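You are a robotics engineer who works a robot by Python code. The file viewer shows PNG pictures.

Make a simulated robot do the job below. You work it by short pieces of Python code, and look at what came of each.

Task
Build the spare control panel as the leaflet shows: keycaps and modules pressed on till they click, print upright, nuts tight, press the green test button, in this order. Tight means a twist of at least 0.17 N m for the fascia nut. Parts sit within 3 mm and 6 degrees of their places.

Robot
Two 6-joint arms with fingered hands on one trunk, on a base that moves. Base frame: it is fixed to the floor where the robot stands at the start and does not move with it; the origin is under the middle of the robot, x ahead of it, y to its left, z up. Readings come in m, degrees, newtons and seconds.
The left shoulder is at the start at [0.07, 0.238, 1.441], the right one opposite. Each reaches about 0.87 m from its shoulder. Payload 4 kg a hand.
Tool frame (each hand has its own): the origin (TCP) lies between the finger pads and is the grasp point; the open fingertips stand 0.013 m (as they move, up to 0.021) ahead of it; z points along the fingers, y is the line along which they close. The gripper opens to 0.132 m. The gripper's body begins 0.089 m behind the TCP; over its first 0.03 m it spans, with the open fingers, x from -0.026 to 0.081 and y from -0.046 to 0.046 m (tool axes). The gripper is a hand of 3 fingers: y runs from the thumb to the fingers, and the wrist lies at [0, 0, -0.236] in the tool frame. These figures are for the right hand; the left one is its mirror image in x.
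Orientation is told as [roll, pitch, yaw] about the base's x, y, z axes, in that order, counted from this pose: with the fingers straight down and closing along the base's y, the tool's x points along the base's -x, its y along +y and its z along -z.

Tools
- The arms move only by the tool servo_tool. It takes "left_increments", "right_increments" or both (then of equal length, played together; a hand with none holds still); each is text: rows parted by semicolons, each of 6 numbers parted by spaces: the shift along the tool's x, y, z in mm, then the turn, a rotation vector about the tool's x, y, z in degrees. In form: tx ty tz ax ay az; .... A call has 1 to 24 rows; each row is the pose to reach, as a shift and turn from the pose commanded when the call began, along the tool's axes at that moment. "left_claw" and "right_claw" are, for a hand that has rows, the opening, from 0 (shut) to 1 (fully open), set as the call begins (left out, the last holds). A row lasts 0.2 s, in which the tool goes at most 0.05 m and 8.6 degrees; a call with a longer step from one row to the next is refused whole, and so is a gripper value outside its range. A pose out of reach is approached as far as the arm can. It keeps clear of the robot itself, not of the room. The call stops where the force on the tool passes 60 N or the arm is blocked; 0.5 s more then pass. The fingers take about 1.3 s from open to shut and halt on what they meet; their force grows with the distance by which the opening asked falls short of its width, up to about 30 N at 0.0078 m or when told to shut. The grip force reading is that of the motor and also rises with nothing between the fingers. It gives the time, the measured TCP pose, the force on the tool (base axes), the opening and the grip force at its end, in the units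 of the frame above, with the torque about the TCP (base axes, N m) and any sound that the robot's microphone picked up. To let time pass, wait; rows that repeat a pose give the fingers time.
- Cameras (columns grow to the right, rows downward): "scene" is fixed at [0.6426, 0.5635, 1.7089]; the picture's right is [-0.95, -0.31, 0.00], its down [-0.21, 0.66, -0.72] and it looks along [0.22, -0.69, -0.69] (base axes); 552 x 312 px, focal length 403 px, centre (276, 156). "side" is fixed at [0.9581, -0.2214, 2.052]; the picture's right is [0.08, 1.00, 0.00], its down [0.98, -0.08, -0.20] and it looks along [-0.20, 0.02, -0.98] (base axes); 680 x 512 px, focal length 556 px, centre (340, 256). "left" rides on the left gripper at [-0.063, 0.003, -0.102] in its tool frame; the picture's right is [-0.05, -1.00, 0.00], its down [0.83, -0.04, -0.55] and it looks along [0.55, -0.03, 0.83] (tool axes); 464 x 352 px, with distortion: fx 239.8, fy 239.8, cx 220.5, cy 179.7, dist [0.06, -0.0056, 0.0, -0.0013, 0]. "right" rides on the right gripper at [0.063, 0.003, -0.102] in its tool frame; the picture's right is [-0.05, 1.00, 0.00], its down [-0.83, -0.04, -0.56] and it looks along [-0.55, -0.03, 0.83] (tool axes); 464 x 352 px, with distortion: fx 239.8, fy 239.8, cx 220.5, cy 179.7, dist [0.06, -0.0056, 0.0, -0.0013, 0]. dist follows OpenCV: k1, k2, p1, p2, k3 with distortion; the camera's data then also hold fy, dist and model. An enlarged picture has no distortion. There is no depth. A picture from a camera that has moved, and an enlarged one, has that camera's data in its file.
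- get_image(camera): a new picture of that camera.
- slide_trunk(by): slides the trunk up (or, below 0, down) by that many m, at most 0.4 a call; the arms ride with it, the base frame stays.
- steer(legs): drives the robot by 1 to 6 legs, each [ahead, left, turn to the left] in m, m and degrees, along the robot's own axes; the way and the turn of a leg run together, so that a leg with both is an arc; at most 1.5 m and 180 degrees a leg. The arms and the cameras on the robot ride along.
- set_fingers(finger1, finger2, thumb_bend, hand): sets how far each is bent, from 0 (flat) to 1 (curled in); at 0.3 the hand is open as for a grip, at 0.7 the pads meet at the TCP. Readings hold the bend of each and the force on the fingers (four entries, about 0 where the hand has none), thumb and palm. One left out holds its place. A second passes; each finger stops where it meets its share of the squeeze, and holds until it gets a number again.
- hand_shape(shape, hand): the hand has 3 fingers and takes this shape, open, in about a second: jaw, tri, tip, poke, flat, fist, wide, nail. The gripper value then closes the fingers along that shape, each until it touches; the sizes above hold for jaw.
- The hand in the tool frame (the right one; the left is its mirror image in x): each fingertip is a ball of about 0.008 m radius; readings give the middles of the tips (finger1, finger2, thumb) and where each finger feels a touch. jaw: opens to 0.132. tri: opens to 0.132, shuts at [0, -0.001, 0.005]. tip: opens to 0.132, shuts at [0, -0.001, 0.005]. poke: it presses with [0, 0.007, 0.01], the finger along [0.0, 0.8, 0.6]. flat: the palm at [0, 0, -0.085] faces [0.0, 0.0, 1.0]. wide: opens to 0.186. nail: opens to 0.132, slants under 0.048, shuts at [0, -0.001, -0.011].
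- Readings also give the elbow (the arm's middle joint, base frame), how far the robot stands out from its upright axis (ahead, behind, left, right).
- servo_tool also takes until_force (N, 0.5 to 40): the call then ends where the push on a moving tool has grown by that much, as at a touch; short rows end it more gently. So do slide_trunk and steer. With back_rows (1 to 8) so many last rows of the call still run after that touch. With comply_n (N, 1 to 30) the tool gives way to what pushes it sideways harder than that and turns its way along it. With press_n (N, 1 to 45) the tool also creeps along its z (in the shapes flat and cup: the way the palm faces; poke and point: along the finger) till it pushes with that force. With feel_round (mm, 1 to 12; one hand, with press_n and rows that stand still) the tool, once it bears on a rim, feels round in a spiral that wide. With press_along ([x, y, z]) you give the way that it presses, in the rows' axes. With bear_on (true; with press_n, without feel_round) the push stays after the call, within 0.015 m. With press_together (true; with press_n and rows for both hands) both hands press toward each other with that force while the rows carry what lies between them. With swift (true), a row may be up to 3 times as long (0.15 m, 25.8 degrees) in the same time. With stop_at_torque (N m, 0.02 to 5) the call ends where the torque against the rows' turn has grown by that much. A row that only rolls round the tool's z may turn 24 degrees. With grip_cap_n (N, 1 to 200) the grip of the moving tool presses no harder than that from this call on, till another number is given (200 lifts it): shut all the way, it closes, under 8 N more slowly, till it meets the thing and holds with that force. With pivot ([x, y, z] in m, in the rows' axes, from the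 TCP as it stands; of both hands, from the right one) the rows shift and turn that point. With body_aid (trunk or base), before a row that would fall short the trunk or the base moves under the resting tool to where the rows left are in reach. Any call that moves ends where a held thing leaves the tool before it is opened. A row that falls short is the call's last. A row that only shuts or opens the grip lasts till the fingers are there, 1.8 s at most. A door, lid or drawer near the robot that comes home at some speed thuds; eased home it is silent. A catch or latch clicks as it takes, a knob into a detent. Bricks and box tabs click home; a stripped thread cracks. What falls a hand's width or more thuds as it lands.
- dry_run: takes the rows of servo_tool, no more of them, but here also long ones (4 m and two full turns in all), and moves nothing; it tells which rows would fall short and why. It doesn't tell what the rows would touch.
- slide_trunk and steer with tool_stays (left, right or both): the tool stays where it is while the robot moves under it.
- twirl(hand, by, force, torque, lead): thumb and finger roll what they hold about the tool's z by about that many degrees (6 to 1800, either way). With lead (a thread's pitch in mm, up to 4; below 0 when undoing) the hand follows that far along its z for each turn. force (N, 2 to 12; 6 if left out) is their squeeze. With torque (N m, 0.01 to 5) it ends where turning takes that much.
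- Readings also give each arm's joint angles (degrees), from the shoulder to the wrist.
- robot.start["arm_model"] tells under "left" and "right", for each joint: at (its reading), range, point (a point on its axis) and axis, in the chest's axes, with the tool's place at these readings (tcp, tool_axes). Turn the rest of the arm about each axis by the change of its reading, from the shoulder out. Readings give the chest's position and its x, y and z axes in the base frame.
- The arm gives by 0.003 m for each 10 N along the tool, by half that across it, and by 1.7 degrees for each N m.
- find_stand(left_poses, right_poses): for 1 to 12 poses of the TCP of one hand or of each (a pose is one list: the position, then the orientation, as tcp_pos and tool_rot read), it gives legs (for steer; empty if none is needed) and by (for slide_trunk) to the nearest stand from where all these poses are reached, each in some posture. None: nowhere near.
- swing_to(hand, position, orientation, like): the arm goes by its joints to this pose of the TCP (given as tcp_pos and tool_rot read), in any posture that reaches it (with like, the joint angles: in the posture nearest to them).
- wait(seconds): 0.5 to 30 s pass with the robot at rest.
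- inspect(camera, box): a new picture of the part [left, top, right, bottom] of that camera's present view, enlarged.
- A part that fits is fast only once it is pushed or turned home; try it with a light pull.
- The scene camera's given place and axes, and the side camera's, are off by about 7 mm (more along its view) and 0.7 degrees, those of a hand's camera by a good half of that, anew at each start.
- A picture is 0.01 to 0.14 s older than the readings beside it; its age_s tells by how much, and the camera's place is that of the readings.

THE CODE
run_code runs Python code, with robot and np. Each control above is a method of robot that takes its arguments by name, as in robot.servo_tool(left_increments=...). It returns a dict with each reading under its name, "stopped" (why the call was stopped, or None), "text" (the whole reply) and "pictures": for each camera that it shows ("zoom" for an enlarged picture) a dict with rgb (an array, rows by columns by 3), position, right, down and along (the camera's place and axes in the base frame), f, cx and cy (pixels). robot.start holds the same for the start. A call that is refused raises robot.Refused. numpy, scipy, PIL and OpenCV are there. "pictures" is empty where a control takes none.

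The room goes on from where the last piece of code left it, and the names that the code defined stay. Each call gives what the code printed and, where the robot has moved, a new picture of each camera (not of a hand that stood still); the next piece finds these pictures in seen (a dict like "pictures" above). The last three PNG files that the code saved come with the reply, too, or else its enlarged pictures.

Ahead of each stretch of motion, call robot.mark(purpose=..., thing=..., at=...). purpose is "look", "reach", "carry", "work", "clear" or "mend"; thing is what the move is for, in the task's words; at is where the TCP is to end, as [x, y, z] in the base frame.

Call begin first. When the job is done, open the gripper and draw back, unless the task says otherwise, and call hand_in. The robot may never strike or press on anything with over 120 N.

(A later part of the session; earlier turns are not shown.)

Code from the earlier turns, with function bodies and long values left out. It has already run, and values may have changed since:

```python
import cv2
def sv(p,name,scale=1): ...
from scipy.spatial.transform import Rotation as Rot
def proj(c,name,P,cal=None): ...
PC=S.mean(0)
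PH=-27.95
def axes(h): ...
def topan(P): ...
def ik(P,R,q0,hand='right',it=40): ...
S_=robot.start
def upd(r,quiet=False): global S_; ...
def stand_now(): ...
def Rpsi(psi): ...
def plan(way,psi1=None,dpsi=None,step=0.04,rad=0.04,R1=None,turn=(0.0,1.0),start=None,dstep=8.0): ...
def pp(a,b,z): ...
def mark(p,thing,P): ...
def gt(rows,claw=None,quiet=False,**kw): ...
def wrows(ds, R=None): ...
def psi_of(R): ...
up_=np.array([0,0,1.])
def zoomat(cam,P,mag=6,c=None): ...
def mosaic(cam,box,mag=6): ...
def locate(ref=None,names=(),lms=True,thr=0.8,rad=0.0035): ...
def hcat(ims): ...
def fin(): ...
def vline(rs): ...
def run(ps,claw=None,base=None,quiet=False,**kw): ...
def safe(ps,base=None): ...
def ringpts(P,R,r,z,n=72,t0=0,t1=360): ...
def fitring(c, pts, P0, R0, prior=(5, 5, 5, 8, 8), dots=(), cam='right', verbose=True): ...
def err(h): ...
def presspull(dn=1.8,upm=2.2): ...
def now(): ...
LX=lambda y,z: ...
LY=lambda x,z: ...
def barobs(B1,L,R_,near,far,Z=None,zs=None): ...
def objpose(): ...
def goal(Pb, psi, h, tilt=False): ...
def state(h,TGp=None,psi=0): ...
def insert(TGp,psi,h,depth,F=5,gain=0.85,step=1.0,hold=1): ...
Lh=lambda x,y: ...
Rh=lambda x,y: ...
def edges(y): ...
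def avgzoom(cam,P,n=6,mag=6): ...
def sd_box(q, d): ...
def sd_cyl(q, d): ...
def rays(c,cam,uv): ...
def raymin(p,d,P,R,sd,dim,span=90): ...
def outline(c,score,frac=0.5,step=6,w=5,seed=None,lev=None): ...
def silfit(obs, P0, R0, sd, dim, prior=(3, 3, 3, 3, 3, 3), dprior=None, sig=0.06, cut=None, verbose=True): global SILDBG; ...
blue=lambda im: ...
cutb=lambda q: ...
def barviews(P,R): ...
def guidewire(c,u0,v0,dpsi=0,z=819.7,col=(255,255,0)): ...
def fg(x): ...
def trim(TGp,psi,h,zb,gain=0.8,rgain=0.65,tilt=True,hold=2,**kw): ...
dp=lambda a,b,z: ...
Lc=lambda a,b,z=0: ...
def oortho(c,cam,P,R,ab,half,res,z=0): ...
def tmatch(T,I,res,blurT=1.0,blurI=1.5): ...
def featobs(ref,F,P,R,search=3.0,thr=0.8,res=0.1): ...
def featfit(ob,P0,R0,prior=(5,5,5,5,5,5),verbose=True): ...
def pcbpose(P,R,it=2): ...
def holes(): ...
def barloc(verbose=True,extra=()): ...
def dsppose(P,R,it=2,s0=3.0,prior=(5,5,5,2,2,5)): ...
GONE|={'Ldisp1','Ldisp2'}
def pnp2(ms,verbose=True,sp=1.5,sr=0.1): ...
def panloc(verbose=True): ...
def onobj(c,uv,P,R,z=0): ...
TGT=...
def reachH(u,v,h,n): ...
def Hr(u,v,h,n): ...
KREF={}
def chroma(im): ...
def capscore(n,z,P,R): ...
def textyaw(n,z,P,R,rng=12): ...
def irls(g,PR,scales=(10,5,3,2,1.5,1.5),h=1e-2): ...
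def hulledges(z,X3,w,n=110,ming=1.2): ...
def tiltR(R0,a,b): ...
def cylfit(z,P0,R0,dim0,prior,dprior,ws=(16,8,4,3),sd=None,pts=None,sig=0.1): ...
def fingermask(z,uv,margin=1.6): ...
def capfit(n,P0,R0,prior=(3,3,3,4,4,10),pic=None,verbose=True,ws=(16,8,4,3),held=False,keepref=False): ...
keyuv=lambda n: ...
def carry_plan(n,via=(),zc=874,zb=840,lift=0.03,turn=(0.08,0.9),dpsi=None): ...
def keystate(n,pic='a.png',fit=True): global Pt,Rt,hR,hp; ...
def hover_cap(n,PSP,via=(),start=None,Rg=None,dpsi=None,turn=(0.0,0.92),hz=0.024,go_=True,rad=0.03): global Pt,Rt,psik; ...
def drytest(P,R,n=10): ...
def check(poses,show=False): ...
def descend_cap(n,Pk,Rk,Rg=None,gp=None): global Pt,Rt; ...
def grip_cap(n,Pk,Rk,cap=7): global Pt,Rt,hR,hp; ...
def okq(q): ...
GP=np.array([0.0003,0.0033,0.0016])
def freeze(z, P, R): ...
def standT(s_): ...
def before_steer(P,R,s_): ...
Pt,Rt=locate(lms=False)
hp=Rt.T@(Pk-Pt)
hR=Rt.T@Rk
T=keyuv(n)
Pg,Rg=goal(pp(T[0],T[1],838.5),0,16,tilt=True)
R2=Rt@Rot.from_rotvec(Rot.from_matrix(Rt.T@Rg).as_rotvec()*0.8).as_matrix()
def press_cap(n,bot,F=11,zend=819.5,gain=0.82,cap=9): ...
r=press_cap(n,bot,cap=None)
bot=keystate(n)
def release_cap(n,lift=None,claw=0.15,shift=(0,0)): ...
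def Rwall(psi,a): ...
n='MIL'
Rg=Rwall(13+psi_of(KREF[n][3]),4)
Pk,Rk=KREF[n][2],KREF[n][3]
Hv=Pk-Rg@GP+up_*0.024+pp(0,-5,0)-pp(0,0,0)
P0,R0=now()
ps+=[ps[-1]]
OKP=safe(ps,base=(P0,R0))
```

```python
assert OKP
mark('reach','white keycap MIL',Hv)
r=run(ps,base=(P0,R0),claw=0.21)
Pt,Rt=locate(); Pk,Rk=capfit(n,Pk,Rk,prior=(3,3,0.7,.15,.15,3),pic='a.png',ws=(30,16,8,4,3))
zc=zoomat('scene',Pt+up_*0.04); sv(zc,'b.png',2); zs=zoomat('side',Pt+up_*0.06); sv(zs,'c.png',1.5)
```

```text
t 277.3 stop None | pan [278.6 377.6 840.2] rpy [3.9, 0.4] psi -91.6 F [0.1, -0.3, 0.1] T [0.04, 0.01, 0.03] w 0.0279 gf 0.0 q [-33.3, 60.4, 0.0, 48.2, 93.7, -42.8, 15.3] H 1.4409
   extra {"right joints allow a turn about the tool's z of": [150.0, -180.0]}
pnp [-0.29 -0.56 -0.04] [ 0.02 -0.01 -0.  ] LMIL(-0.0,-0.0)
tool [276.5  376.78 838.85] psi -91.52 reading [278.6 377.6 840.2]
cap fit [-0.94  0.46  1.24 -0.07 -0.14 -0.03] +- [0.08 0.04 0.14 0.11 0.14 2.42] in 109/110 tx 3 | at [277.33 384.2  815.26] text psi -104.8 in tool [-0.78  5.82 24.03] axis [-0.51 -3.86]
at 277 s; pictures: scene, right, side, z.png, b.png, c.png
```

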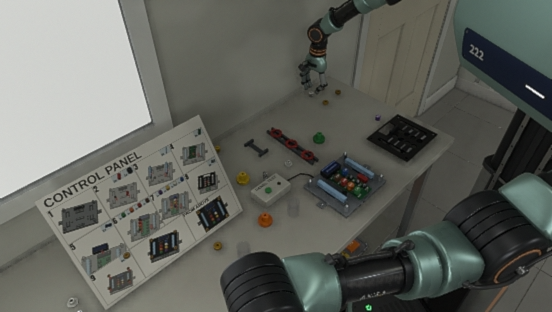

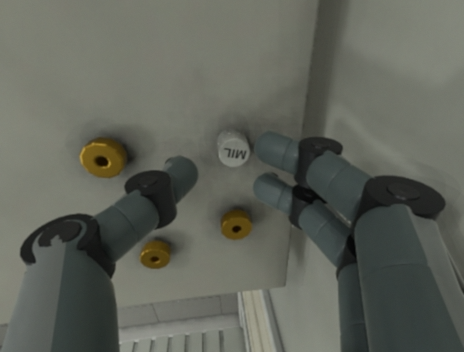

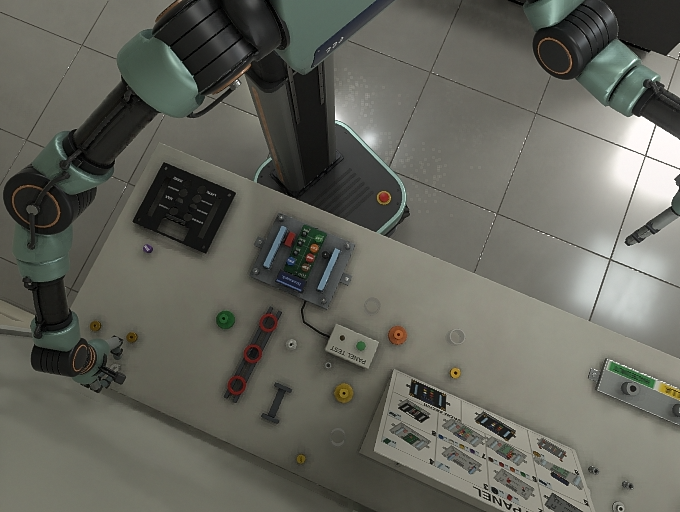

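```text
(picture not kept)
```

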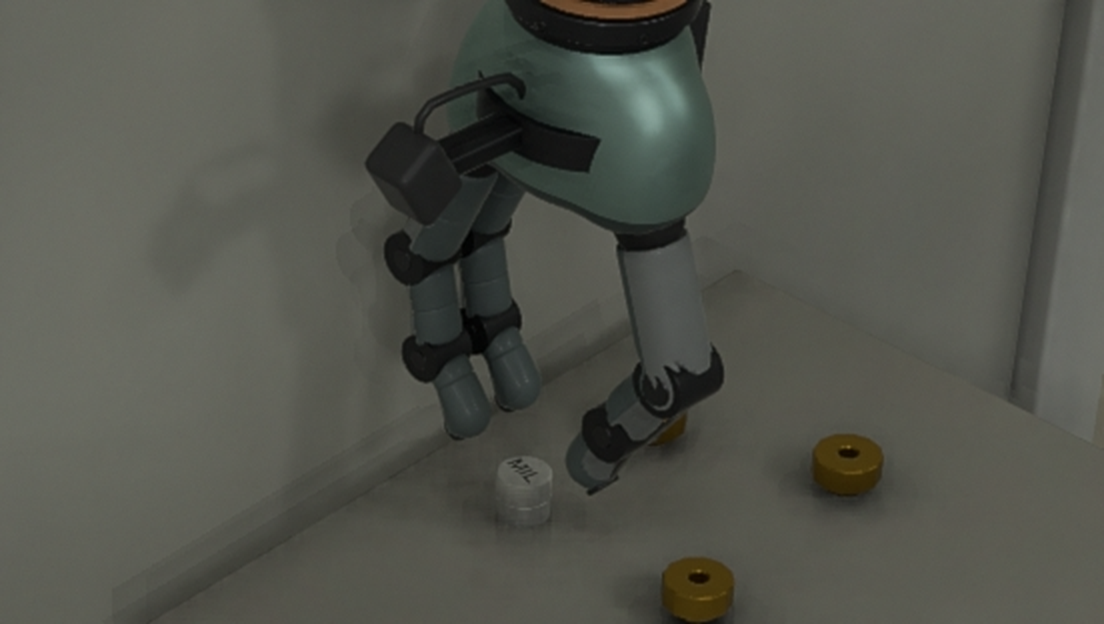

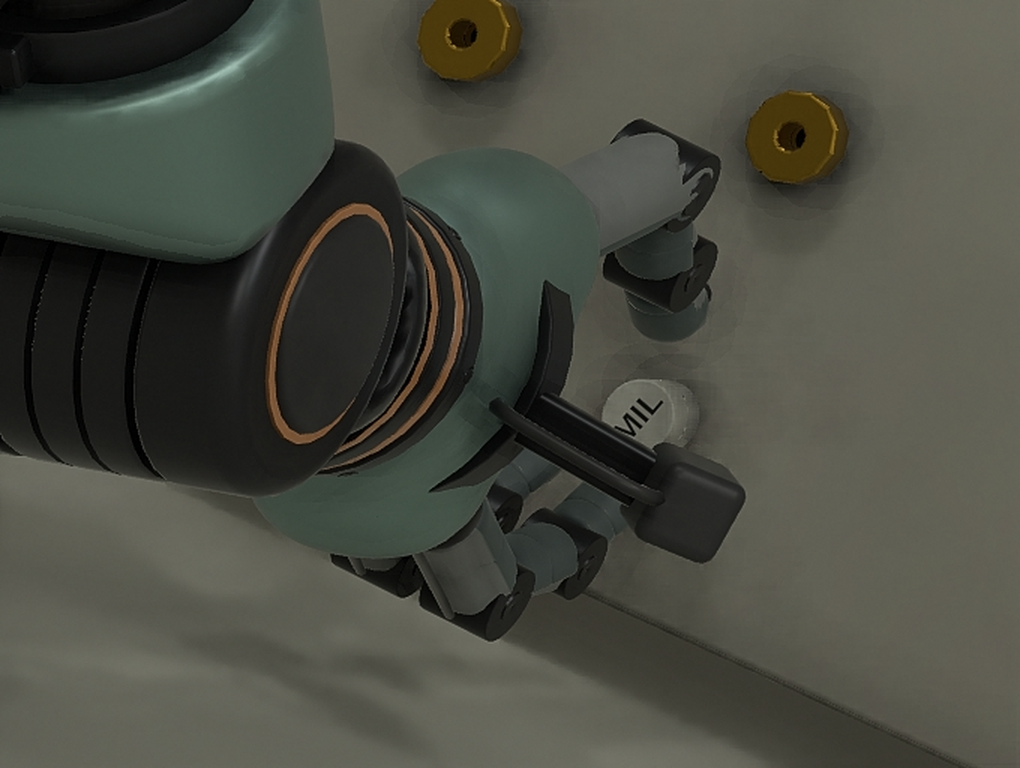

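```python
Ws=mosaic('side',[0,350,200,500],5); Wc=mosaic('scene',[230,20,330,120],5)
def wallrect(c,cam,v):
    U,Z=np.meshgrid(np.arange(60,420,0.6),np.arange(1050,780,-0.6)); vv,uu=axes(PH)
    X=PC*np.array([1,1,0])+U[...,None]/1000*uu+v/1000*vv+Z[...,None]/1000*up_
    uv=proj(c,cam,X.reshape(-1,3)).reshape(*U.shape,2).astype(np.float32)-.5
    return cv2.remap(cv2.GaussianBlur(c['rgb'],(0,0),1.5),uv[...,0],uv[...,1],cv2.INTER_LINEAR)
def st_(im): 
    g=im.astype(float).mean(-1); m=np.median(g[g>10]); return np.clip((g-m)*5+128,0,255).astype(np.uint8)
sv(np.vstack([hcat([st_(wallrect(Ws,'side',v))[...,None].repeat(3,2) for v in (440,450,460)]),hcat([st_(wallrect(Wc,'scene',v))[...,None].repeat(3,2) for v in (440,450,460)])]),'a.png'); fin()
```

```text
at 277 s; pictures: a.png, z.png
```

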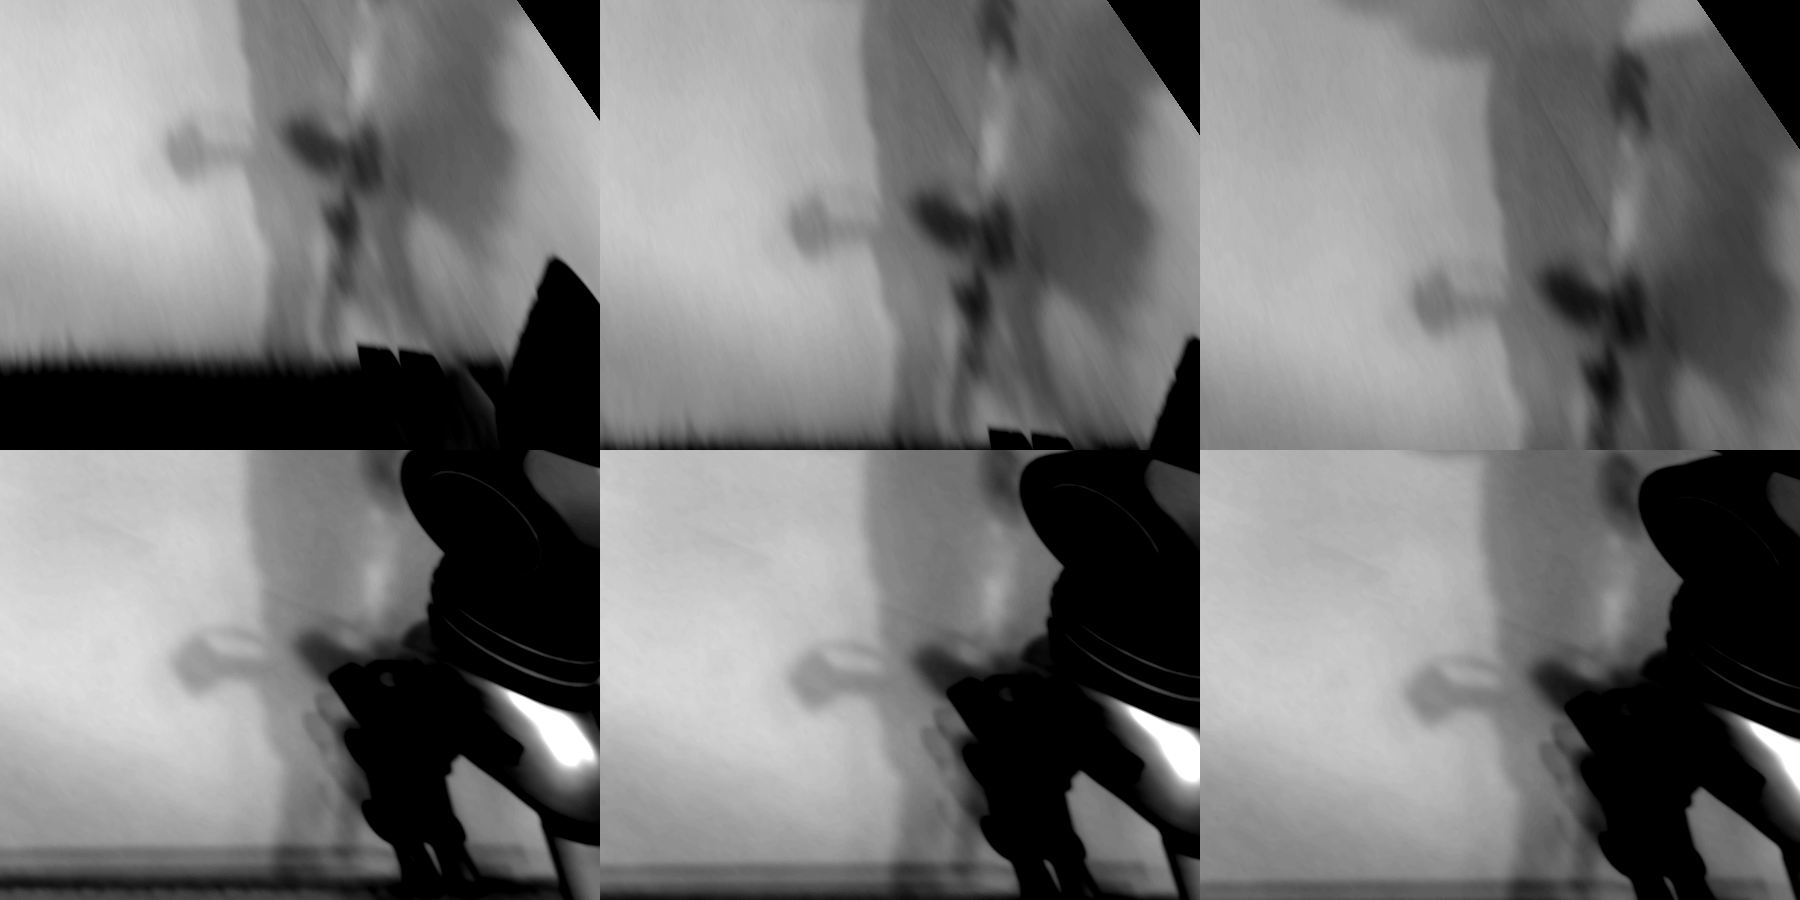

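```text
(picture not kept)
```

```python
ZN2=freeze(zoomat('right',pp(275.6,309.5,808),mag=6),pp(275.6,309.5,812.5),Rpsi(0))
Pk,Rk=descend_cap(n,Pk,Rk,Rg)
def grip_cap(n,Pk,Rk,cap=7):
    global Pt,Rt,hp,hR
    e=(Rt.T@(Pk-Pt)-GP)*1000; assert np.abs(e).max()<4; d=np.array([e[0],e[1],e[2] if (e[2]>0.6 or e[2]<-1.2) else 0])*0.75; zt=(Rt.T@(Pk-Pt))[2]-d[2]/1000*1.2; rel=Rt.T@Rk
    if np.abs(d).max()>0.5: gt([tuple(d)]*2,quiet=True); d=d*0
    gt([tuple(d)]*4,claw=0,grip_cap_n=cap); GONE.add('L'+n)
    Pt,Rt=locate(lms=False); Pk,Rk=capfit(n,Pt+Rt@np.r_[GP[:2],zt],Rt@rel,prior=(3,3,0.6,4,4,10),pic='a.png',held=True); hp=Rt.T@(Pk-Pt); hR=Rt.T@Rk
    print(S_['right_fingertips'],S_['right_finger forces']); return Pk,Rk
Pk,Rk=grip_cap(n,Pk,Rk)
```

```text
t 278.9 stop None | pan [281.  378.7 819. ] rpy [4.2, 0.0] psi -91.6 F [0.7, 1.3, 0.5] T [-0.01, 0.01, 0.01] w 0.0279 gf 0.1 q [-24.6, 55.9, 0.0, 40.1, 88.3, -44.6, 10.7] H 1.4409
   extra {"right joints allow a turn about the tool's z of": [160.0, -180.0]}
pnp [ 0.13 -0.53 -0.03] [ 0.01  0.   -0.  ] LMIL(0.0,-0.0)
tool [276.84 378.29 819.72] psi -91.55 reading [281.  378.7 819. ]
cap fit [ 0.76 -0.46 -1.29 -0.14 -0.   -0.08] +- [0.09 0.04 0.13 0.14 0.19 2.36] in 94/110 tx 3 | at [276.47 383.94 816.55] text psi -104.7 in tool [0.52 5.4  3.56] axis [-0.16 -3.93]
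t 281.3 stop None | pan [280.1 380.7 818.5] rpy [4.2, -0.1] psi -91.5 F [0.5, -0.7, -0.4] T [-0.02, 0.0, 0.01] w 0.0087 gf 6.9 q [-23.0, 55.5, 0.0, 38.4, 87.8, -45.1, 9.5] H 1.4409
   extra {'left_mean force': [0.02, -0.01, -0.07], 'right_mean force': [0.23, 0.07, 0.25], 'right_touch': [[0.0071, 0.0064, 0.0041], [-0.0073, 0.0086, 0.0045], [0.0001, -0.0073, 0.0047]], "right joints allow a turn about the tool's z of": [160.0, -180.0]}
no landmarks
tool [277.64 380.68 819.49] psi -91.51 reading [280.1 380.7 818.5]
cap fit [-0.8  -1.01 -0.14 -0.11  0.32 -1.28] +- [0.1  0.04 0.16 0.19 0.2  0.24] in 43/46 tx 3 | at [277.94 382.92 818.07] text psi -103.4 in tool [-0.24  2.14  1.58] axis [ 0.12 -3.75]
[[0.0116, 0.0109, 0.0054], [-0.0121, 0.0114, 0.0047], [-0.0009, -0.0145, 0.0048]] [3.4, 3.1, 0.1, 0.1, 6.5, 0.1]
at 281 s; pictures: scene, right, side, a.png, z.png
```

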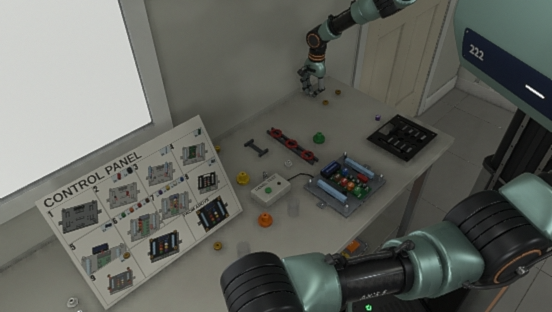

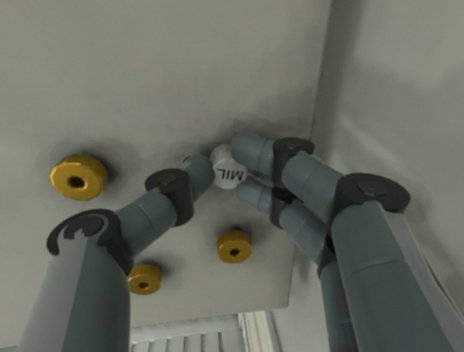

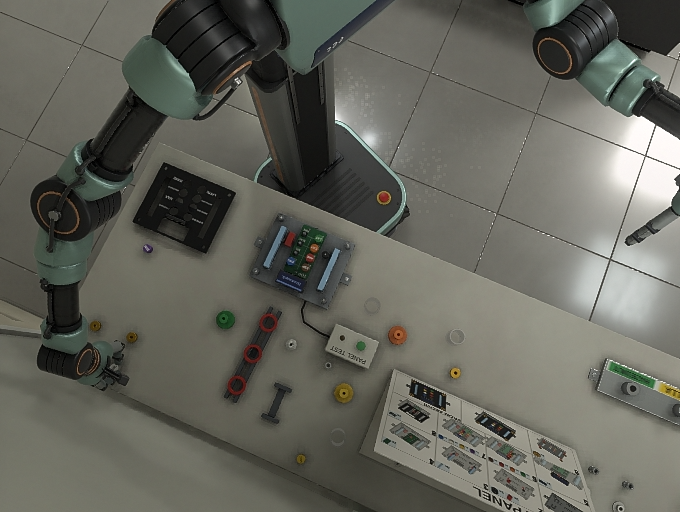

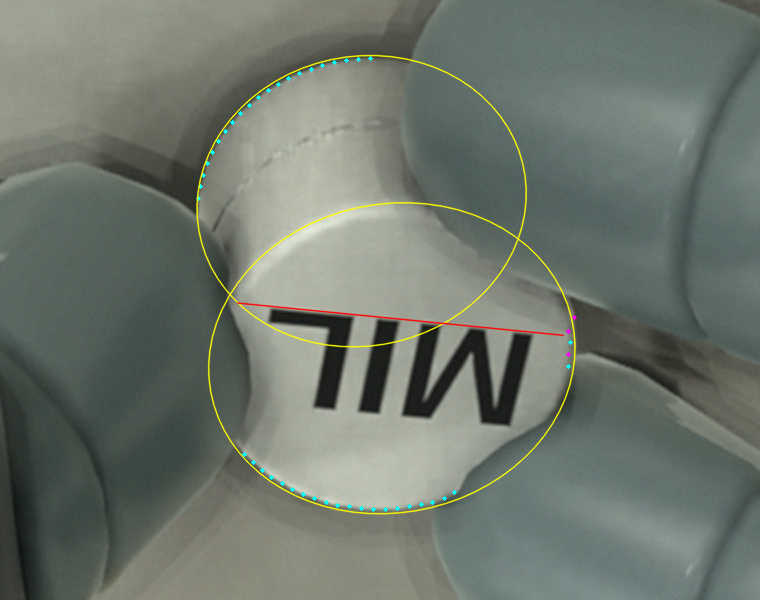

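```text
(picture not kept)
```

```python
import inspect as _ins
print(n, topan(Pt)*1000, psi_of(Rt), keyuv(n))
ps=carry_plan(n,via=[pp(245,362,850),pp(130,310,858),pp(35,170,870)])
print(safe(ps))
```

```text
MIL [277.6369 380.6771 819.4856] -91.51226654937095 [18.3774 -6.9012]
[(276, 380, 839), (249, 365, 850), (219, 350, 852), (190, 337, 854), (160, 324, 856), (132, 307, 858), (111, 282, 860), (93, 255, 863), (74, 228, 865), (56, 201, 867), (39, 173, 869), (33, 141, 871), (30, 108, 871), (27, 76, 872), (25, 43, 873), (22, 5, 873), (21, -7, 861), (21, -7, 857), (21, -7, 857)]
rows 19 ik err 0.0001 qmin [-40.  14.   0.  46.  13. -77. -29.] qmax [-30.  65.   0. 121.  90. -40.  26.] qend [-39.  14.   0. 119.  13. -76. -29.]
True
at 281 s; pictures: scene, side
```

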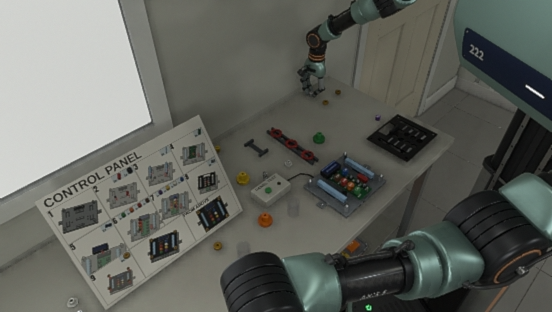

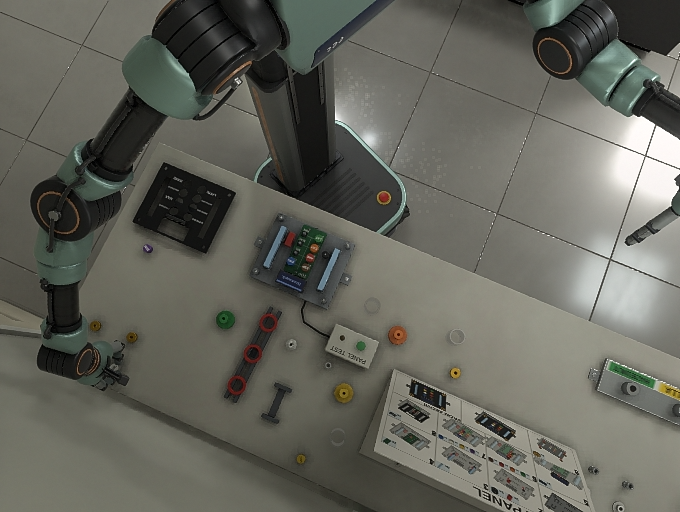

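```python
mark('carry','keycap MIL',ps[-1][0])
r=run(ps)
bot=keystate(n)
```

```text
t 286.0 stop None | pan [ 20.4  -5.  856.8] rpy [4.1, 0.1] psi 11.6 F [0.6, -0.7, -0.1] T [0.0, -0.02, 0.03] w 0.008 gf 7.2 q [-39.6, 15.4, 0.0, 119.1, 14.1, -75.2, -28.6] H 1.4393
   extra {'right_touch': [[0.0066, 0.0069, 0.0054], [-0.0069, 0.0079, 0.006], [-0.0001, -0.0073, 0.0053]], "right joints allow a turn about the tool's z of": [200.0, -140.0]}
pnp [-0.03 -0.03 -0.05] [-0.04 -0.07  0.03] n 13 med 0.019 out 0 tool [ 18.35  -5.78 857.04] psi 11.38
cap fit [ 0.39  0.08 -0.19  0.17 -0.99 -0.52] +- [0.11 0.04 0.18 0.22 0.22 0.25] in 38/39 tx 3 | at [ 16.01  -6.38 855.8 ] text psi 0.1 in tool [0.12 2.32 1.4 ] axis [-0.81 -4.11]
bottom [ 16.    -6.18 839.81] rot [-0.04 -0.7  -0.06] off [-2.38  0.72]
at 286 s; pictures: scene, right, side, a.png, z.png
```

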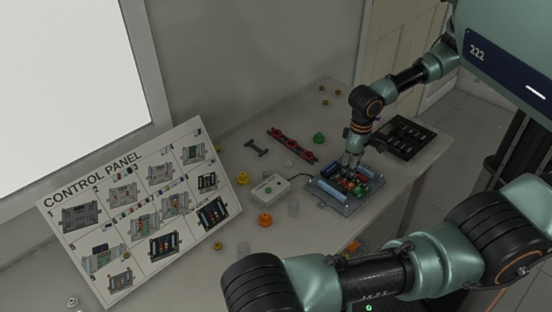

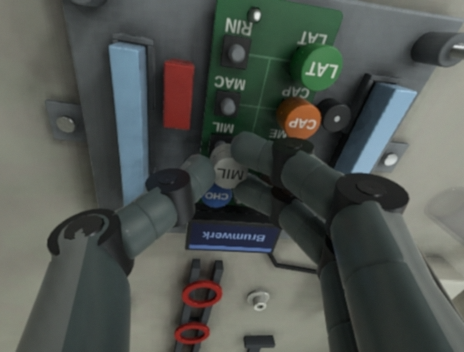

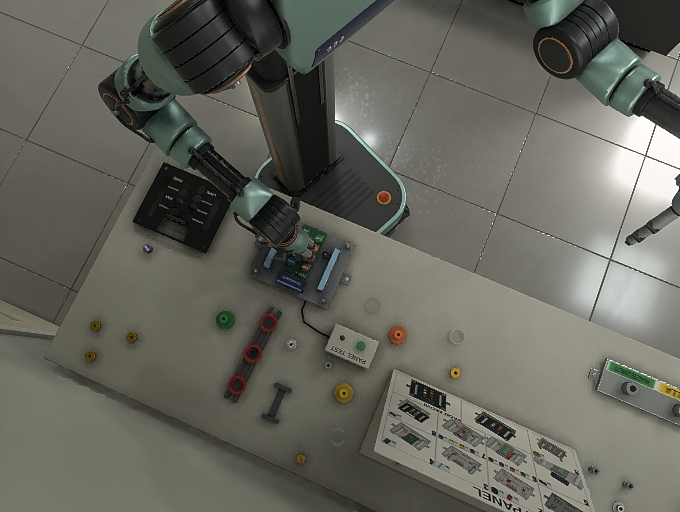

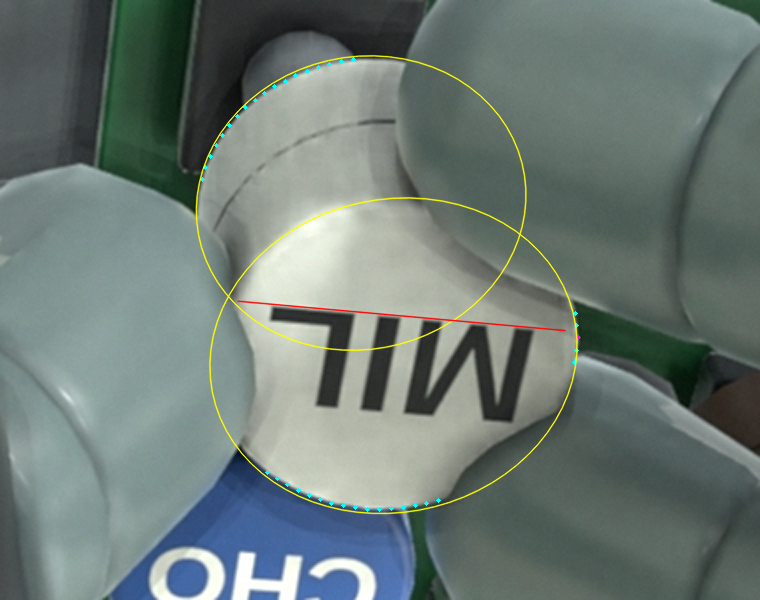

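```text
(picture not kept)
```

```python
r=press_cap(n,bot)
print(r.get('heard'))
bot=keystate(n)
```

```text
t 289.6 stop stopped in row 15 (right hand): the force on the tool changed by as much as was asked; the commanded pose now lies on the row's line, as far along as the tool got | pan [ 22.   -6.2 843.7] rpy [4.2, 0.1] psi 11.6 F [0.4, -1.6, 2.3] T [-0.01, -0.01, -0.04] w 0.0095 gf 9.0 q [-39.3, 14.4, 0.0, 116.5, 13.5, -73.0, -29.7] H 1.4392
   extra {'right_touch': [[0.0079, 0.0057, 0.0048], [-0.0074, 0.0066, 0.0052], [0.0004, -0.0068, 0.0038]], "right joints allow a turn about the tool's z of": [200.0, -140.0], 'heard': 'snap', 'stopped in row 15 (right hand)': "the force on the tool changed by as much as was asked; the commanded pose now lies on the row's line, as far along as the tool got"}
snap
pnp [ 0.16 -0.45 -0.82] [-0.04 -0.04 -0.02] n 11 med 0.030 out 0 tool [ 20.57  -6.68 843.42] psi 11.43
cap fit [-0.26 -0.28 -0.71  0.2   0.47 -0.32] +- [0.1  0.04 0.17 0.24 0.22 0.25] in 37/43 tx 3 | at [ 18.51  -7.03 842.9 ] text psi 0.4 in tool [-0.07  2.04  0.67] axis [-0.31 -4.22]
bottom [ 18.54  -6.96 826.9 ] rot [ 0.09 -0.27 -0.43] off [ 0.16 -0.05]
at 290 s; pictures: scene, right, side, a.png, z.png
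```

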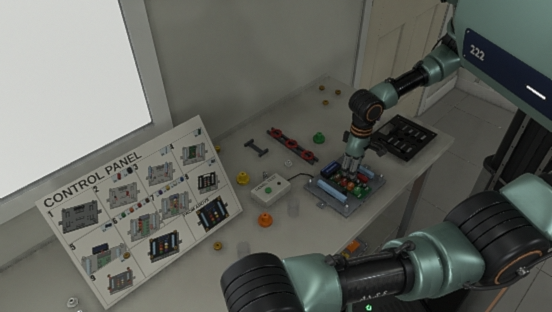

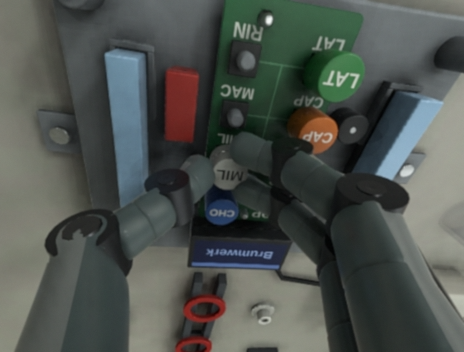

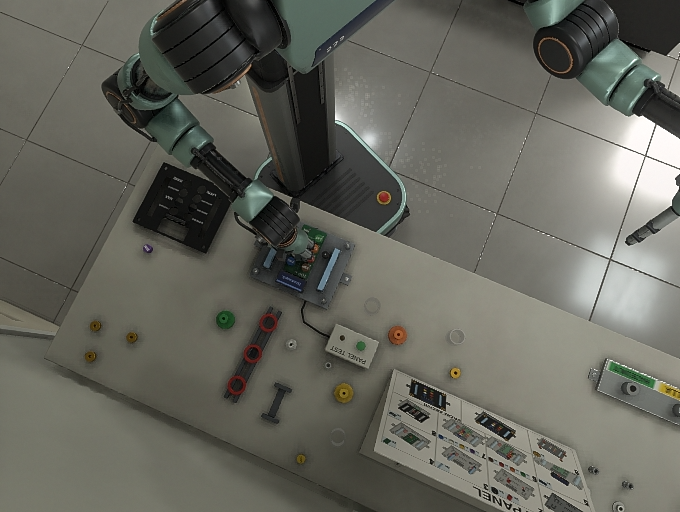

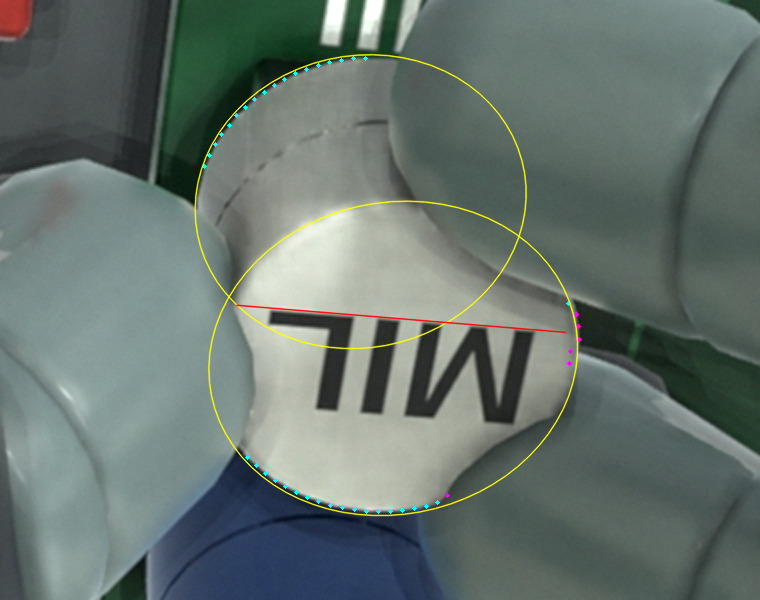

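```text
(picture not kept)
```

```python
r=release_cap(n,lift=[8,20,30])
Pt,Rt=panloc()
print({k:(v if not isinstance(v,(list,tuple)) else len(v)) for k,v in TGT.items()})
print(stand_now())
print(topan(KREF['MAC'][2])*1000,psi_of(KREF['MAC'][3]))
```

```text
t 291.7 stop None | pan [ 23.7  -5.9 873.6] rpy [4.2, 0.1] psi 11.5 F [-0.5, 0.6, 0.4] T [0.0, -0.04, 0.01] w 0.0207 gf 0.0 q [-41.2, 17.1, 0.0, 122.5, 14.9, -76.6, -26.8] H 1.4393
   extra {"right joints allow a turn about the tool's z of": [200.0, -140.0]}
pnp [-0.24 -0.28  0.2 ] [-0.01 -0.25  0.34] n 14 med 0.028 out 0 tool [ 22.21  -6.68 872.27] psi 11.06
{'ESP': 3, 'AME': 3, 'CAP': 3, 'LAT': 3, 'CHO': 3, 'MIL': 3, 'MAC': 3, 'RIN': 3, 'keysF': 3, 'keysN': 3, 'fas': 3, 'fasP': 3, 'n1': 3, 'n2': 3, 'n3': 3, 'n4': 3, 'sFL': 3, 'sFR': 3, 'sNL': 3, 'sNR': 3, 'btn': 3, 'keyCAP': 3, 'keyLAT': 3, 'keyCHO': 3, 'keyMIL': 3, 'keyMAC': 3, 'keyRIN': 3}
(np.float64(0.09903909615413257), np.float64(-0.34858257463141346), np.float64(65.61748135473749), 1.4393)
[-174.5446  393.3073  816.5   ] -55.67967322739683
at 292 s; pictures: scene, right, side, z.png
```

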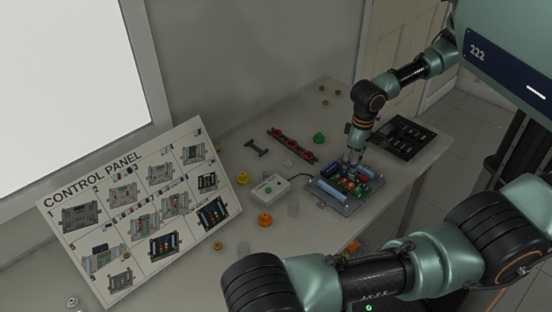

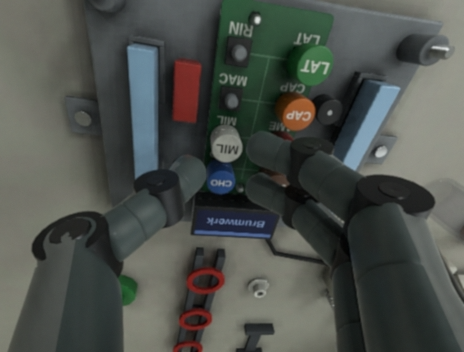

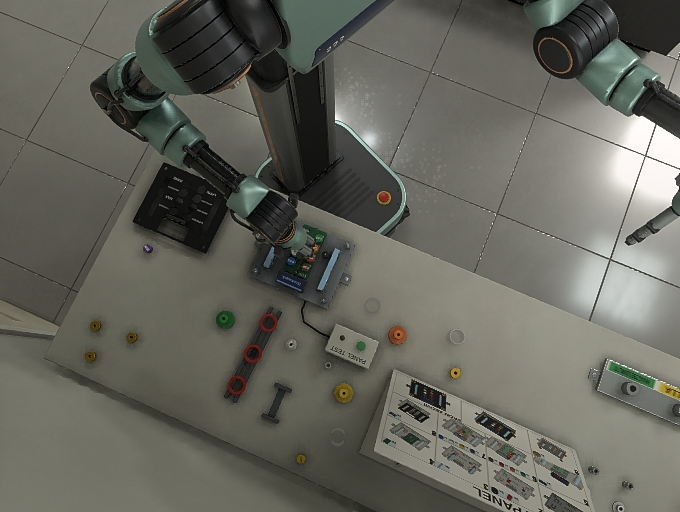

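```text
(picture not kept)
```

```python
n='MAC'; Pk,Rk=KREF[n][2],KREF[n][3]
def ikH(P,R,H,q0=None):
    C=np.array(S_['chest position']).copy(); C[2]=H; A=np.array(S_['chest axes']).T; q=np.array(S_['right_joint angles'],float) if q0 is None else q0
    for i in range(3): q,e=ik(A.T@(P-C),A.T@R,q)
    return np.round(q),round(e,4)
for PSP in (12,18):
  for lean in (4,6,8):
    psik=PSP+psi_of(Rk); Rg=Rwall(psik,lean); Pg=Pk-Rg@GP
    print(PSP,lean,[ (H,)+ikH(Pg,Rg,H) for H in (1.33,1.35,1.37,1.39)])
T=keyuv('MAC')
for H in (1.35,1.36,1.37,1.38,1.39): print(H, ikH(pp(T[0],T[1],843),Rwall(18,6),H), ikH(pp(T[0],T[1],875),Rwall(18,6),H))
```

```text
12 4 [(1.33, array([ 43.,  30.,   0.,  29.,  20., -74.,  -7.]), np.float64(0.0)), (1.35, array([ 52.,  29.,   0.,  11.,  16., -64., -11.]), np.float64(0.0006)), (1.37, array([ 44.,  29.,   0.,  21.,  19., -67.,  -9.]), np.float64(0.013)), (1.39, array([ 42.,  28.,   0.,  22.,  19., -65.,  -9.]), np.float64(0.0245))]
12 6 [(1.33, array([ 40.,  30.,   0.,  35.,  19., -75.,  -5.]), np.float64(0.0001)), (1.35, array([ 43.,  29.,   0.,  25.,  18., -69.,  -7.]), np.float64(0.0001)), (1.37, array([ 48.,  28.,   0.,  14.,  16., -62.,  -9.]), np.float64(0.0039)), (1.39, array([ 42.,  27.,   0.,  22.,  18., -64.,  -8.]), np.float64(0.0185))]
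12 8 [(1.33, array([ 37.,  30.,   0.,  39.,  19., -75.,  -3.]), np.float64(0.0)), (1.35, array([ 40.,  29.,   0.,  32.,  17., -70.,  -4.]), np.float64(0.0001)), (1.37, array([ 46.,  28.,   0.,  17.,  15., -62.,  -7.]), np.float64(0.0002)), (1.39, array([ 43.,  27.,   0.,  20.,  16., -61.,  -7.]), np.float64(0.0117))]
18 4 [(1.33, array([ 43.,  30.,   0.,  29.,  20., -74., -13.]), np.float64(0.0)), (1.35, array([ 52.,  29.,   0.,  11.,  16., -64., -17.]), np.float64(0.0007)), (1.37, array([ 44.,  29.,   0.,  21.,  19., -67., -15.]), np.float64(0.0132)), (1.39, array([ 42.,  28.,   0.,  22.,  19., -65., -15.]), np.float64(0.0246))]
18 6 [(1.33, array([ 40.,  30.,   0.,  35.,  19., -75., -11.]), np.float64(0.0001)), (1.35, array([ 44.,  29.,   0.,  25.,  18., -69., -13.]), np.float64(0.0001)), (1.37, array([ 48.,  28.,   0.,  14.,  16., -62., -15.]), np.float64(0.004)), (1.39, array([ 42.,  27.,   0.,  22.,  18., -64., -14.]), np.float64(0.0186))]
18 8 [(1.33, array([ 37.,  30.,   0.,  39.,  19., -75.,  -9.]), np.float64(0.0)), (1.35, array([ 40.,  29.,   0.,  32.,  17., -70., -10.]), np.float64(0.0001)), (1.37, array([ 46.,  28.,   0.,  17.,  15., -62., -13.]), np.float64(0.0002)), (1.39, array([ 43.,  27.,   0.,  20.,  16., -61., -13.]), np.float64(0.0119))]
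1.35 (array([-42.,  -2.,   0., 135.,  -7., -90., -44.]), np.float64(0.0)) (array([-42.,  -3.,   0., 141.,  -8., -96., -45.]), np.float64(0.0))
1.36 (array([-42.,  -2.,   0., 133.,  -7., -88., -44.]), np.float64(0.0)) (array([-42.,  -3.,   0., 139.,  -7., -94., -45.]), np.float64(0.0))
1.37 (array([-42.,  -2.,   0., 131.,  -7., -87., -43.]), np.float64(0.0)) (array([-42.,  -3.,   0., 137.,  -7., -92., -44.]), np.float64(0.0))
1.38 (array([-41.,  -2.,   0., 129.,  -7., -85., -43.]), np.float64(0.0)) (array([-42.,  -2.,   0., 135.,  -7., -91., -44.]), np.float64(0.0))
1.39 (array([-41.,  -2.,   0., 127.,  -7., -84., -43.]), np.float64(0.0)) (array([-42.,  -2.,   0., 133.,  -7., -89., -44.]), np.float64(0.0))
at 292 s; pictures: none, as the robot has not moved
```

```python
print([ (j['range']) for j in robot.start['arm_model']['right']['joints']] if 'joints' in robot.start['arm_model']['right'] else robot.start['arm_model']['right'])
for lean in (6,8):
    psik=18+psi_of(Rk); Rg=Rwall(psik,lean); Rp=Rot.from_euler('z',-psi_of(Rk),degrees=True).as_matrix()@Rg
    for H in (1.35,1.37,1.39,1.42,1.45): print(lean,H, ikH(pp(T[0],T[1],843),Rp,H), ikH(pp(T[0],T[1],875),Rp,H))
```

```text
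{'at': [-23.75, 89.33, 0.0, 128.16, 74.24, -71.88, -49.45], 'range': [[-66.0, 170.0], [-23.0, 147.0], [0.0, 0.0], [2.0, 144.0], [-164.0, 164.0], [-115.0, 115.0], [-172.0, 172.0]], 'point': [[0.0662, -0.1665, 0.0008], [0.0662, -0.2363, 0.0008], [0.0658, -0.3324, -0.0001], [0.0921, -0.5568, -0.0143], [0.182, -0.518, -0.0531], [0.3372, -0.3856, -0.1193], [0.3374, -0.3856, -0.1743]], 'axis': [[0.0, -1.0, 0.001], [-0.9163, 0.0004, 0.4004], [0.0, 0.0, 0.0], [0.4004, -0.0108, 0.9163], [0.7234, 0.6175, -0.3088], [0.65, -0.7599, 0.0034], [0.004, -0.0011, -1.0]], 'slides': [False, False, False, False, False, False, False], 'tcp': [0.3381, -0.3858, -0.3557], 'tool_axes': [[-1.0, 0.0, -0.004], [0.0, 1.0, -0.0011], [0.004, -0.0011, -1.0]]}
6 1.35 (array([-45.,   7.,   0., 136.,   3., -85., -37.]), np.float64(0.0)) (array([-45.,   8.,   0., 142.,   4., -90., -36.]), np.float64(0.0))
6 1.37 (array([-45.,   6.,   0., 132.,   3., -81., -38.]), np.float64(0.0)) (array([-45.,   7.,   0., 138.,   4., -87., -37.]), np.float64(0.0))
6 1.39 (array([-44.,   5.,   0., 128.,   2., -78., -39.]), np.float64(0.0001)) (array([-45.,   6.,   0., 134.,   3., -83., -38.]), np.float64(0.0))
6 1.42 (array([-43.,   4.,   0., 122.,   2., -74., -40.]), np.float64(0.0001)) (array([-44.,   5.,   0., 129.,   2., -79., -39.]), np.float64(0.0001))
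6 1.45 (array([-41.,   4.,   0., 116.,   2., -69., -40.]), np.float64(0.0)) (array([-43.,   4.,   0., 123.,   2., -74., -40.]), np.float64(0.0001))
8 1.35 (array([-47.,   6.,   0., 136.,   2., -82., -38.]), np.float64(0.0)) (array([-47.,   8.,   0., 142.,   3., -87., -36.]), np.float64(0.0))
8 1.37 (array([-46.,   5.,   0., 132.,   2., -78., -38.]), np.float64(0.0)) (array([-47.,   7.,   0., 139.,   2., -84., -37.]), np.float64(0.0))
8 1.39 (array([-46.,   5.,   0., 129.,   1., -75., -39.]), np.float64(0.0)) (array([-47.,   6.,   0., 135.,   2., -80., -38.]), np.float64(0.0))
8 1.42 (array([-44.,   4.,   0., 122.,   1., -71., -40.]), np.float64(0.0002)) (array([-46.,   5.,   0., 129.,   1., -75., -39.]), np.float64(0.0))
8 1.45 (array([-42.,   3.,   0., 116.,   1., -66., -40.]), np.float64(0.0)) (array([-44.,   4.,   0., 123.,   1., -71., -40.]), np.float64(0.0002))
at 292 s; pictures: none, as the robot has not moved
```

```python
n='MAC'; Pk,Rk=KREF[n][2],KREF[n][3]; PSP=17; psik=PSP+psi_of(Rk); Rg=Rwall(psik,6.5); Pg=Pk-Rg@GP
v_,u_=axes(PH)
Hv=Pg+up_*(0.026+0.10)-v_*0.004
ps=plan([pp(10,20,900),Hv],R1=Rg,dpsi=(psi_of(Rg)-psi_of(Rt)+180)%360-180,start=(Pt,Rt),turn=(0.05,0.9),rad=0.03); ps+=[ps[-1]]
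print([tuple(int(x) for x in np.round(topan(p[0])*1000)) for p in ps])
if safe(ps):
    mark('reach','keycap MAC',Hv-up_*0.1)
    r=run(ps,claw=0.215)
    Pt,Rt=locate()
```

```text
[(16, 6, 885), (2, 36, 901), (-14, 69, 906), (-31, 103, 910), (-48, 136, 914), (-64, 170, 918), (-81, 203, 922), (-97, 237, 926), (-114, 270, 930), (-130, 304, 934), (-147, 337, 938), (-164, 371, 942), (-172, 387, 944), (-172, 387, 944)]
rows 14 ik err 0.0002 qmin [-39.  21.   0.  43.  18. -87. -24.] qmax [ 36.  38.   0. 124.  35. -79.   1.] qend [ 36.  31.   0.  43.  20. -80.  -7.]
t 295.6 stop None | pan [-175.   385.1  947.5] rpy [4.1, -5.2] psi -38.2 F [0.3, 1.2, 0.5] T [0.01, 0.01, -0.01] w 0.0292 gf 0.0 q [34.1, 31.6, 0.0, 47.2, 21.1, -81.2, -6.6] H 1.4411
   extra {"right joints allow a turn about the tool's z of": [170.0, -160.0]}
pnp [-0.23 -0.06 -0.02] [ 0.   -0.01 -0.  ] LMAC(-0.0,-0.0)
tool [-176.13  384.79  946.52] psi -37.75 reading [-175.   385.1  947.5]
at 296 s; pictures: scene, right, side, z.png
```

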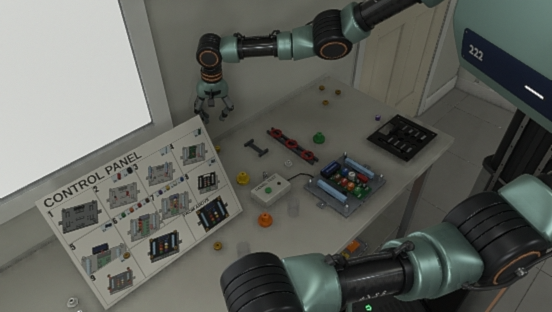

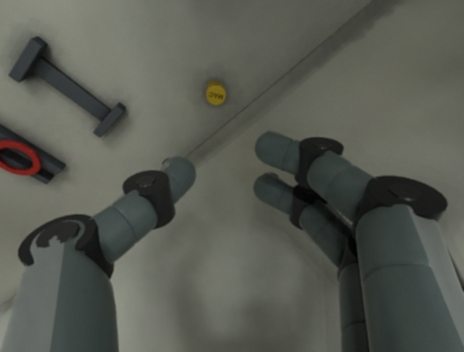

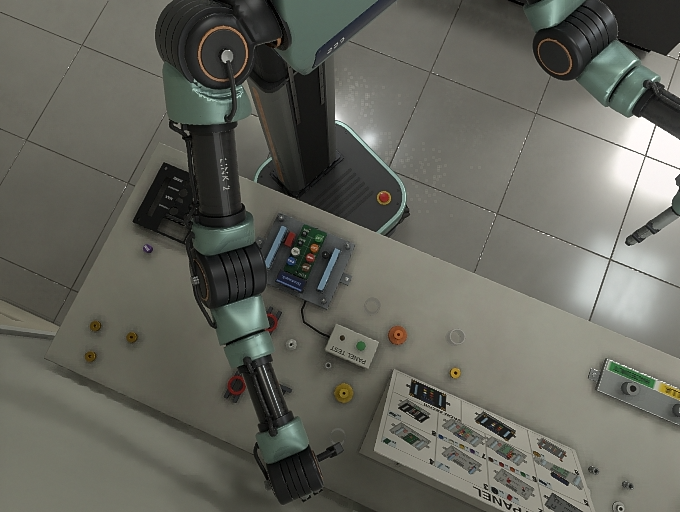

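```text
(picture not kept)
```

```python
mark('reach','keycap MAC',Pt-up_*0.103)
r=upd(robot.slide_trunk(by=-0.103))
Pt,Rt=locate()
Pk,Rk=capfit(n,Pk,Rk,prior=(3,3,0.7,.15,.15,3),pic='a.png',ws=(30,16,8,4,3))
```

```text
t 297.5 stop None | pan [-174.1  384.9  844.8] rpy [4.1, -5.2] psi -38.2 F [0.1, -0.8, -0.6] T [-0.01, 0.01, 0.01] w 0.0292 gf 0.1 q [34.0, 31.6, 0.0, 47.3, 21.1, -81.2, -6.6] H 1.3389
pnp [0.04 0.05 0.  ] [-0.  0.  0.] LMAC(0.0,0.0)
tool [-175.72  384.52  844.  ] psi -37.83 reading [-174.1  384.9  844.8]
cap fit [-0.58  0.35  0.31 -0.06  0.01 -0.  ] +- [0.09 0.04 0.13 0.12 0.14 2.21] in 106/110 tx 3 | at [-174.27  393.92  816.19] text psi -55.7 in tool [-5.73  2.61 28.71] axis [ 5.17 -4.07]
at 297 s; pictures: scene, right, left, side, a.png, z.png
```

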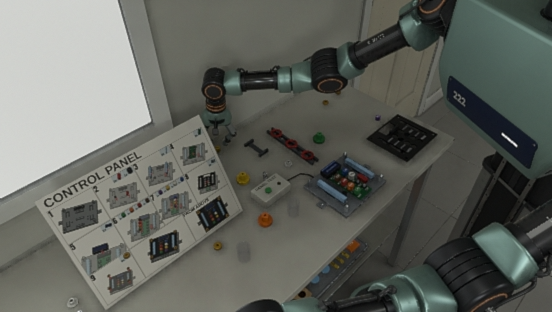

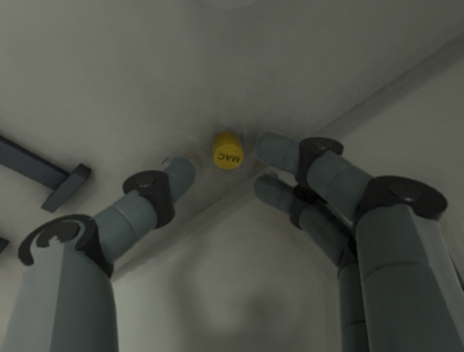

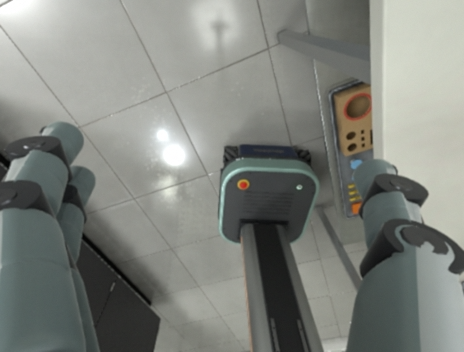

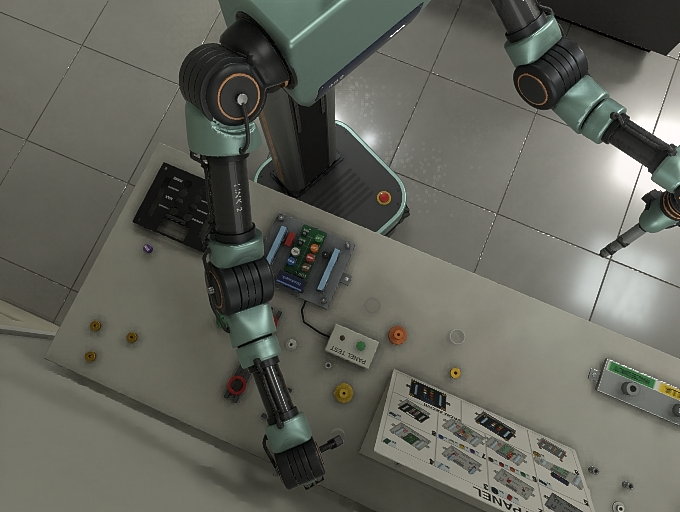

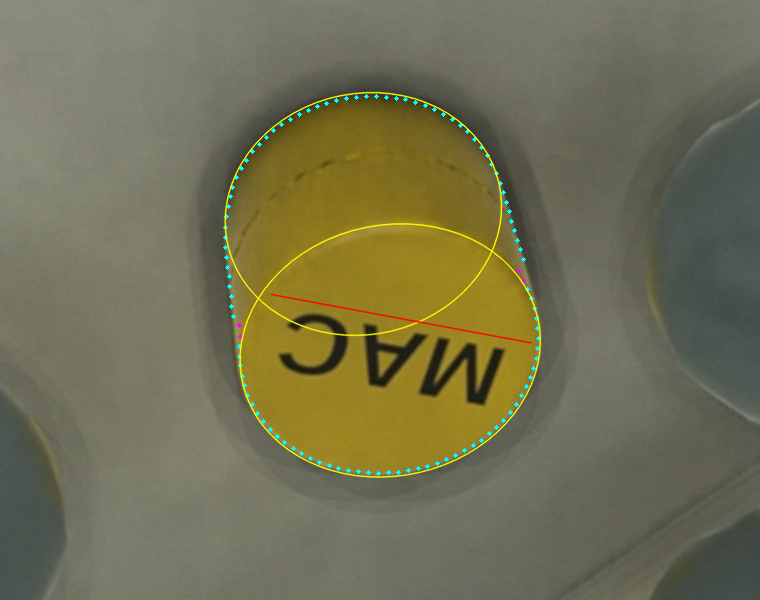

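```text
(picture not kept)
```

```python
Pk,Rk=descend_cap(n,Pk,Rk,Rg)
```

```text
t 299.4 stop None | pan [-170.5  391.7  816.5] rpy [4.1, -5.2] psi -38.8 F [-0.3, -0.3, -0.3] T [-0.02, 0.01, -0.01] w 0.0292 gf 0.1 q [37.5, 30.5, 0.0, 37.1, 19.7, -74.6, -9.0] H 1.3389
   extra {"right joints allow a turn about the tool's z of": [180.0, -160.0]}
pnp [ 0.19 -0.28 -0.01] [ 0.01  0.   -0.  ] LMAC(0.0,-0.0)
tool [-171.96  392.03  815.82] psi -38.30 reading [-170.5  391.7  816.5]
cap fit [-0.79  0.35  0.9  -0.08  0.   -0.04] +- [0.09 0.04 0.1  0.14 0.18 2.24] in 105/110 tx 3 | at [-173.82  394.66  815.29] text psi -55.7 in tool [-0.84  3.04  0.83] axis [ 5.07 -4.  ]
at 299 s; pictures: scene, right, side, a.png, z.png
```

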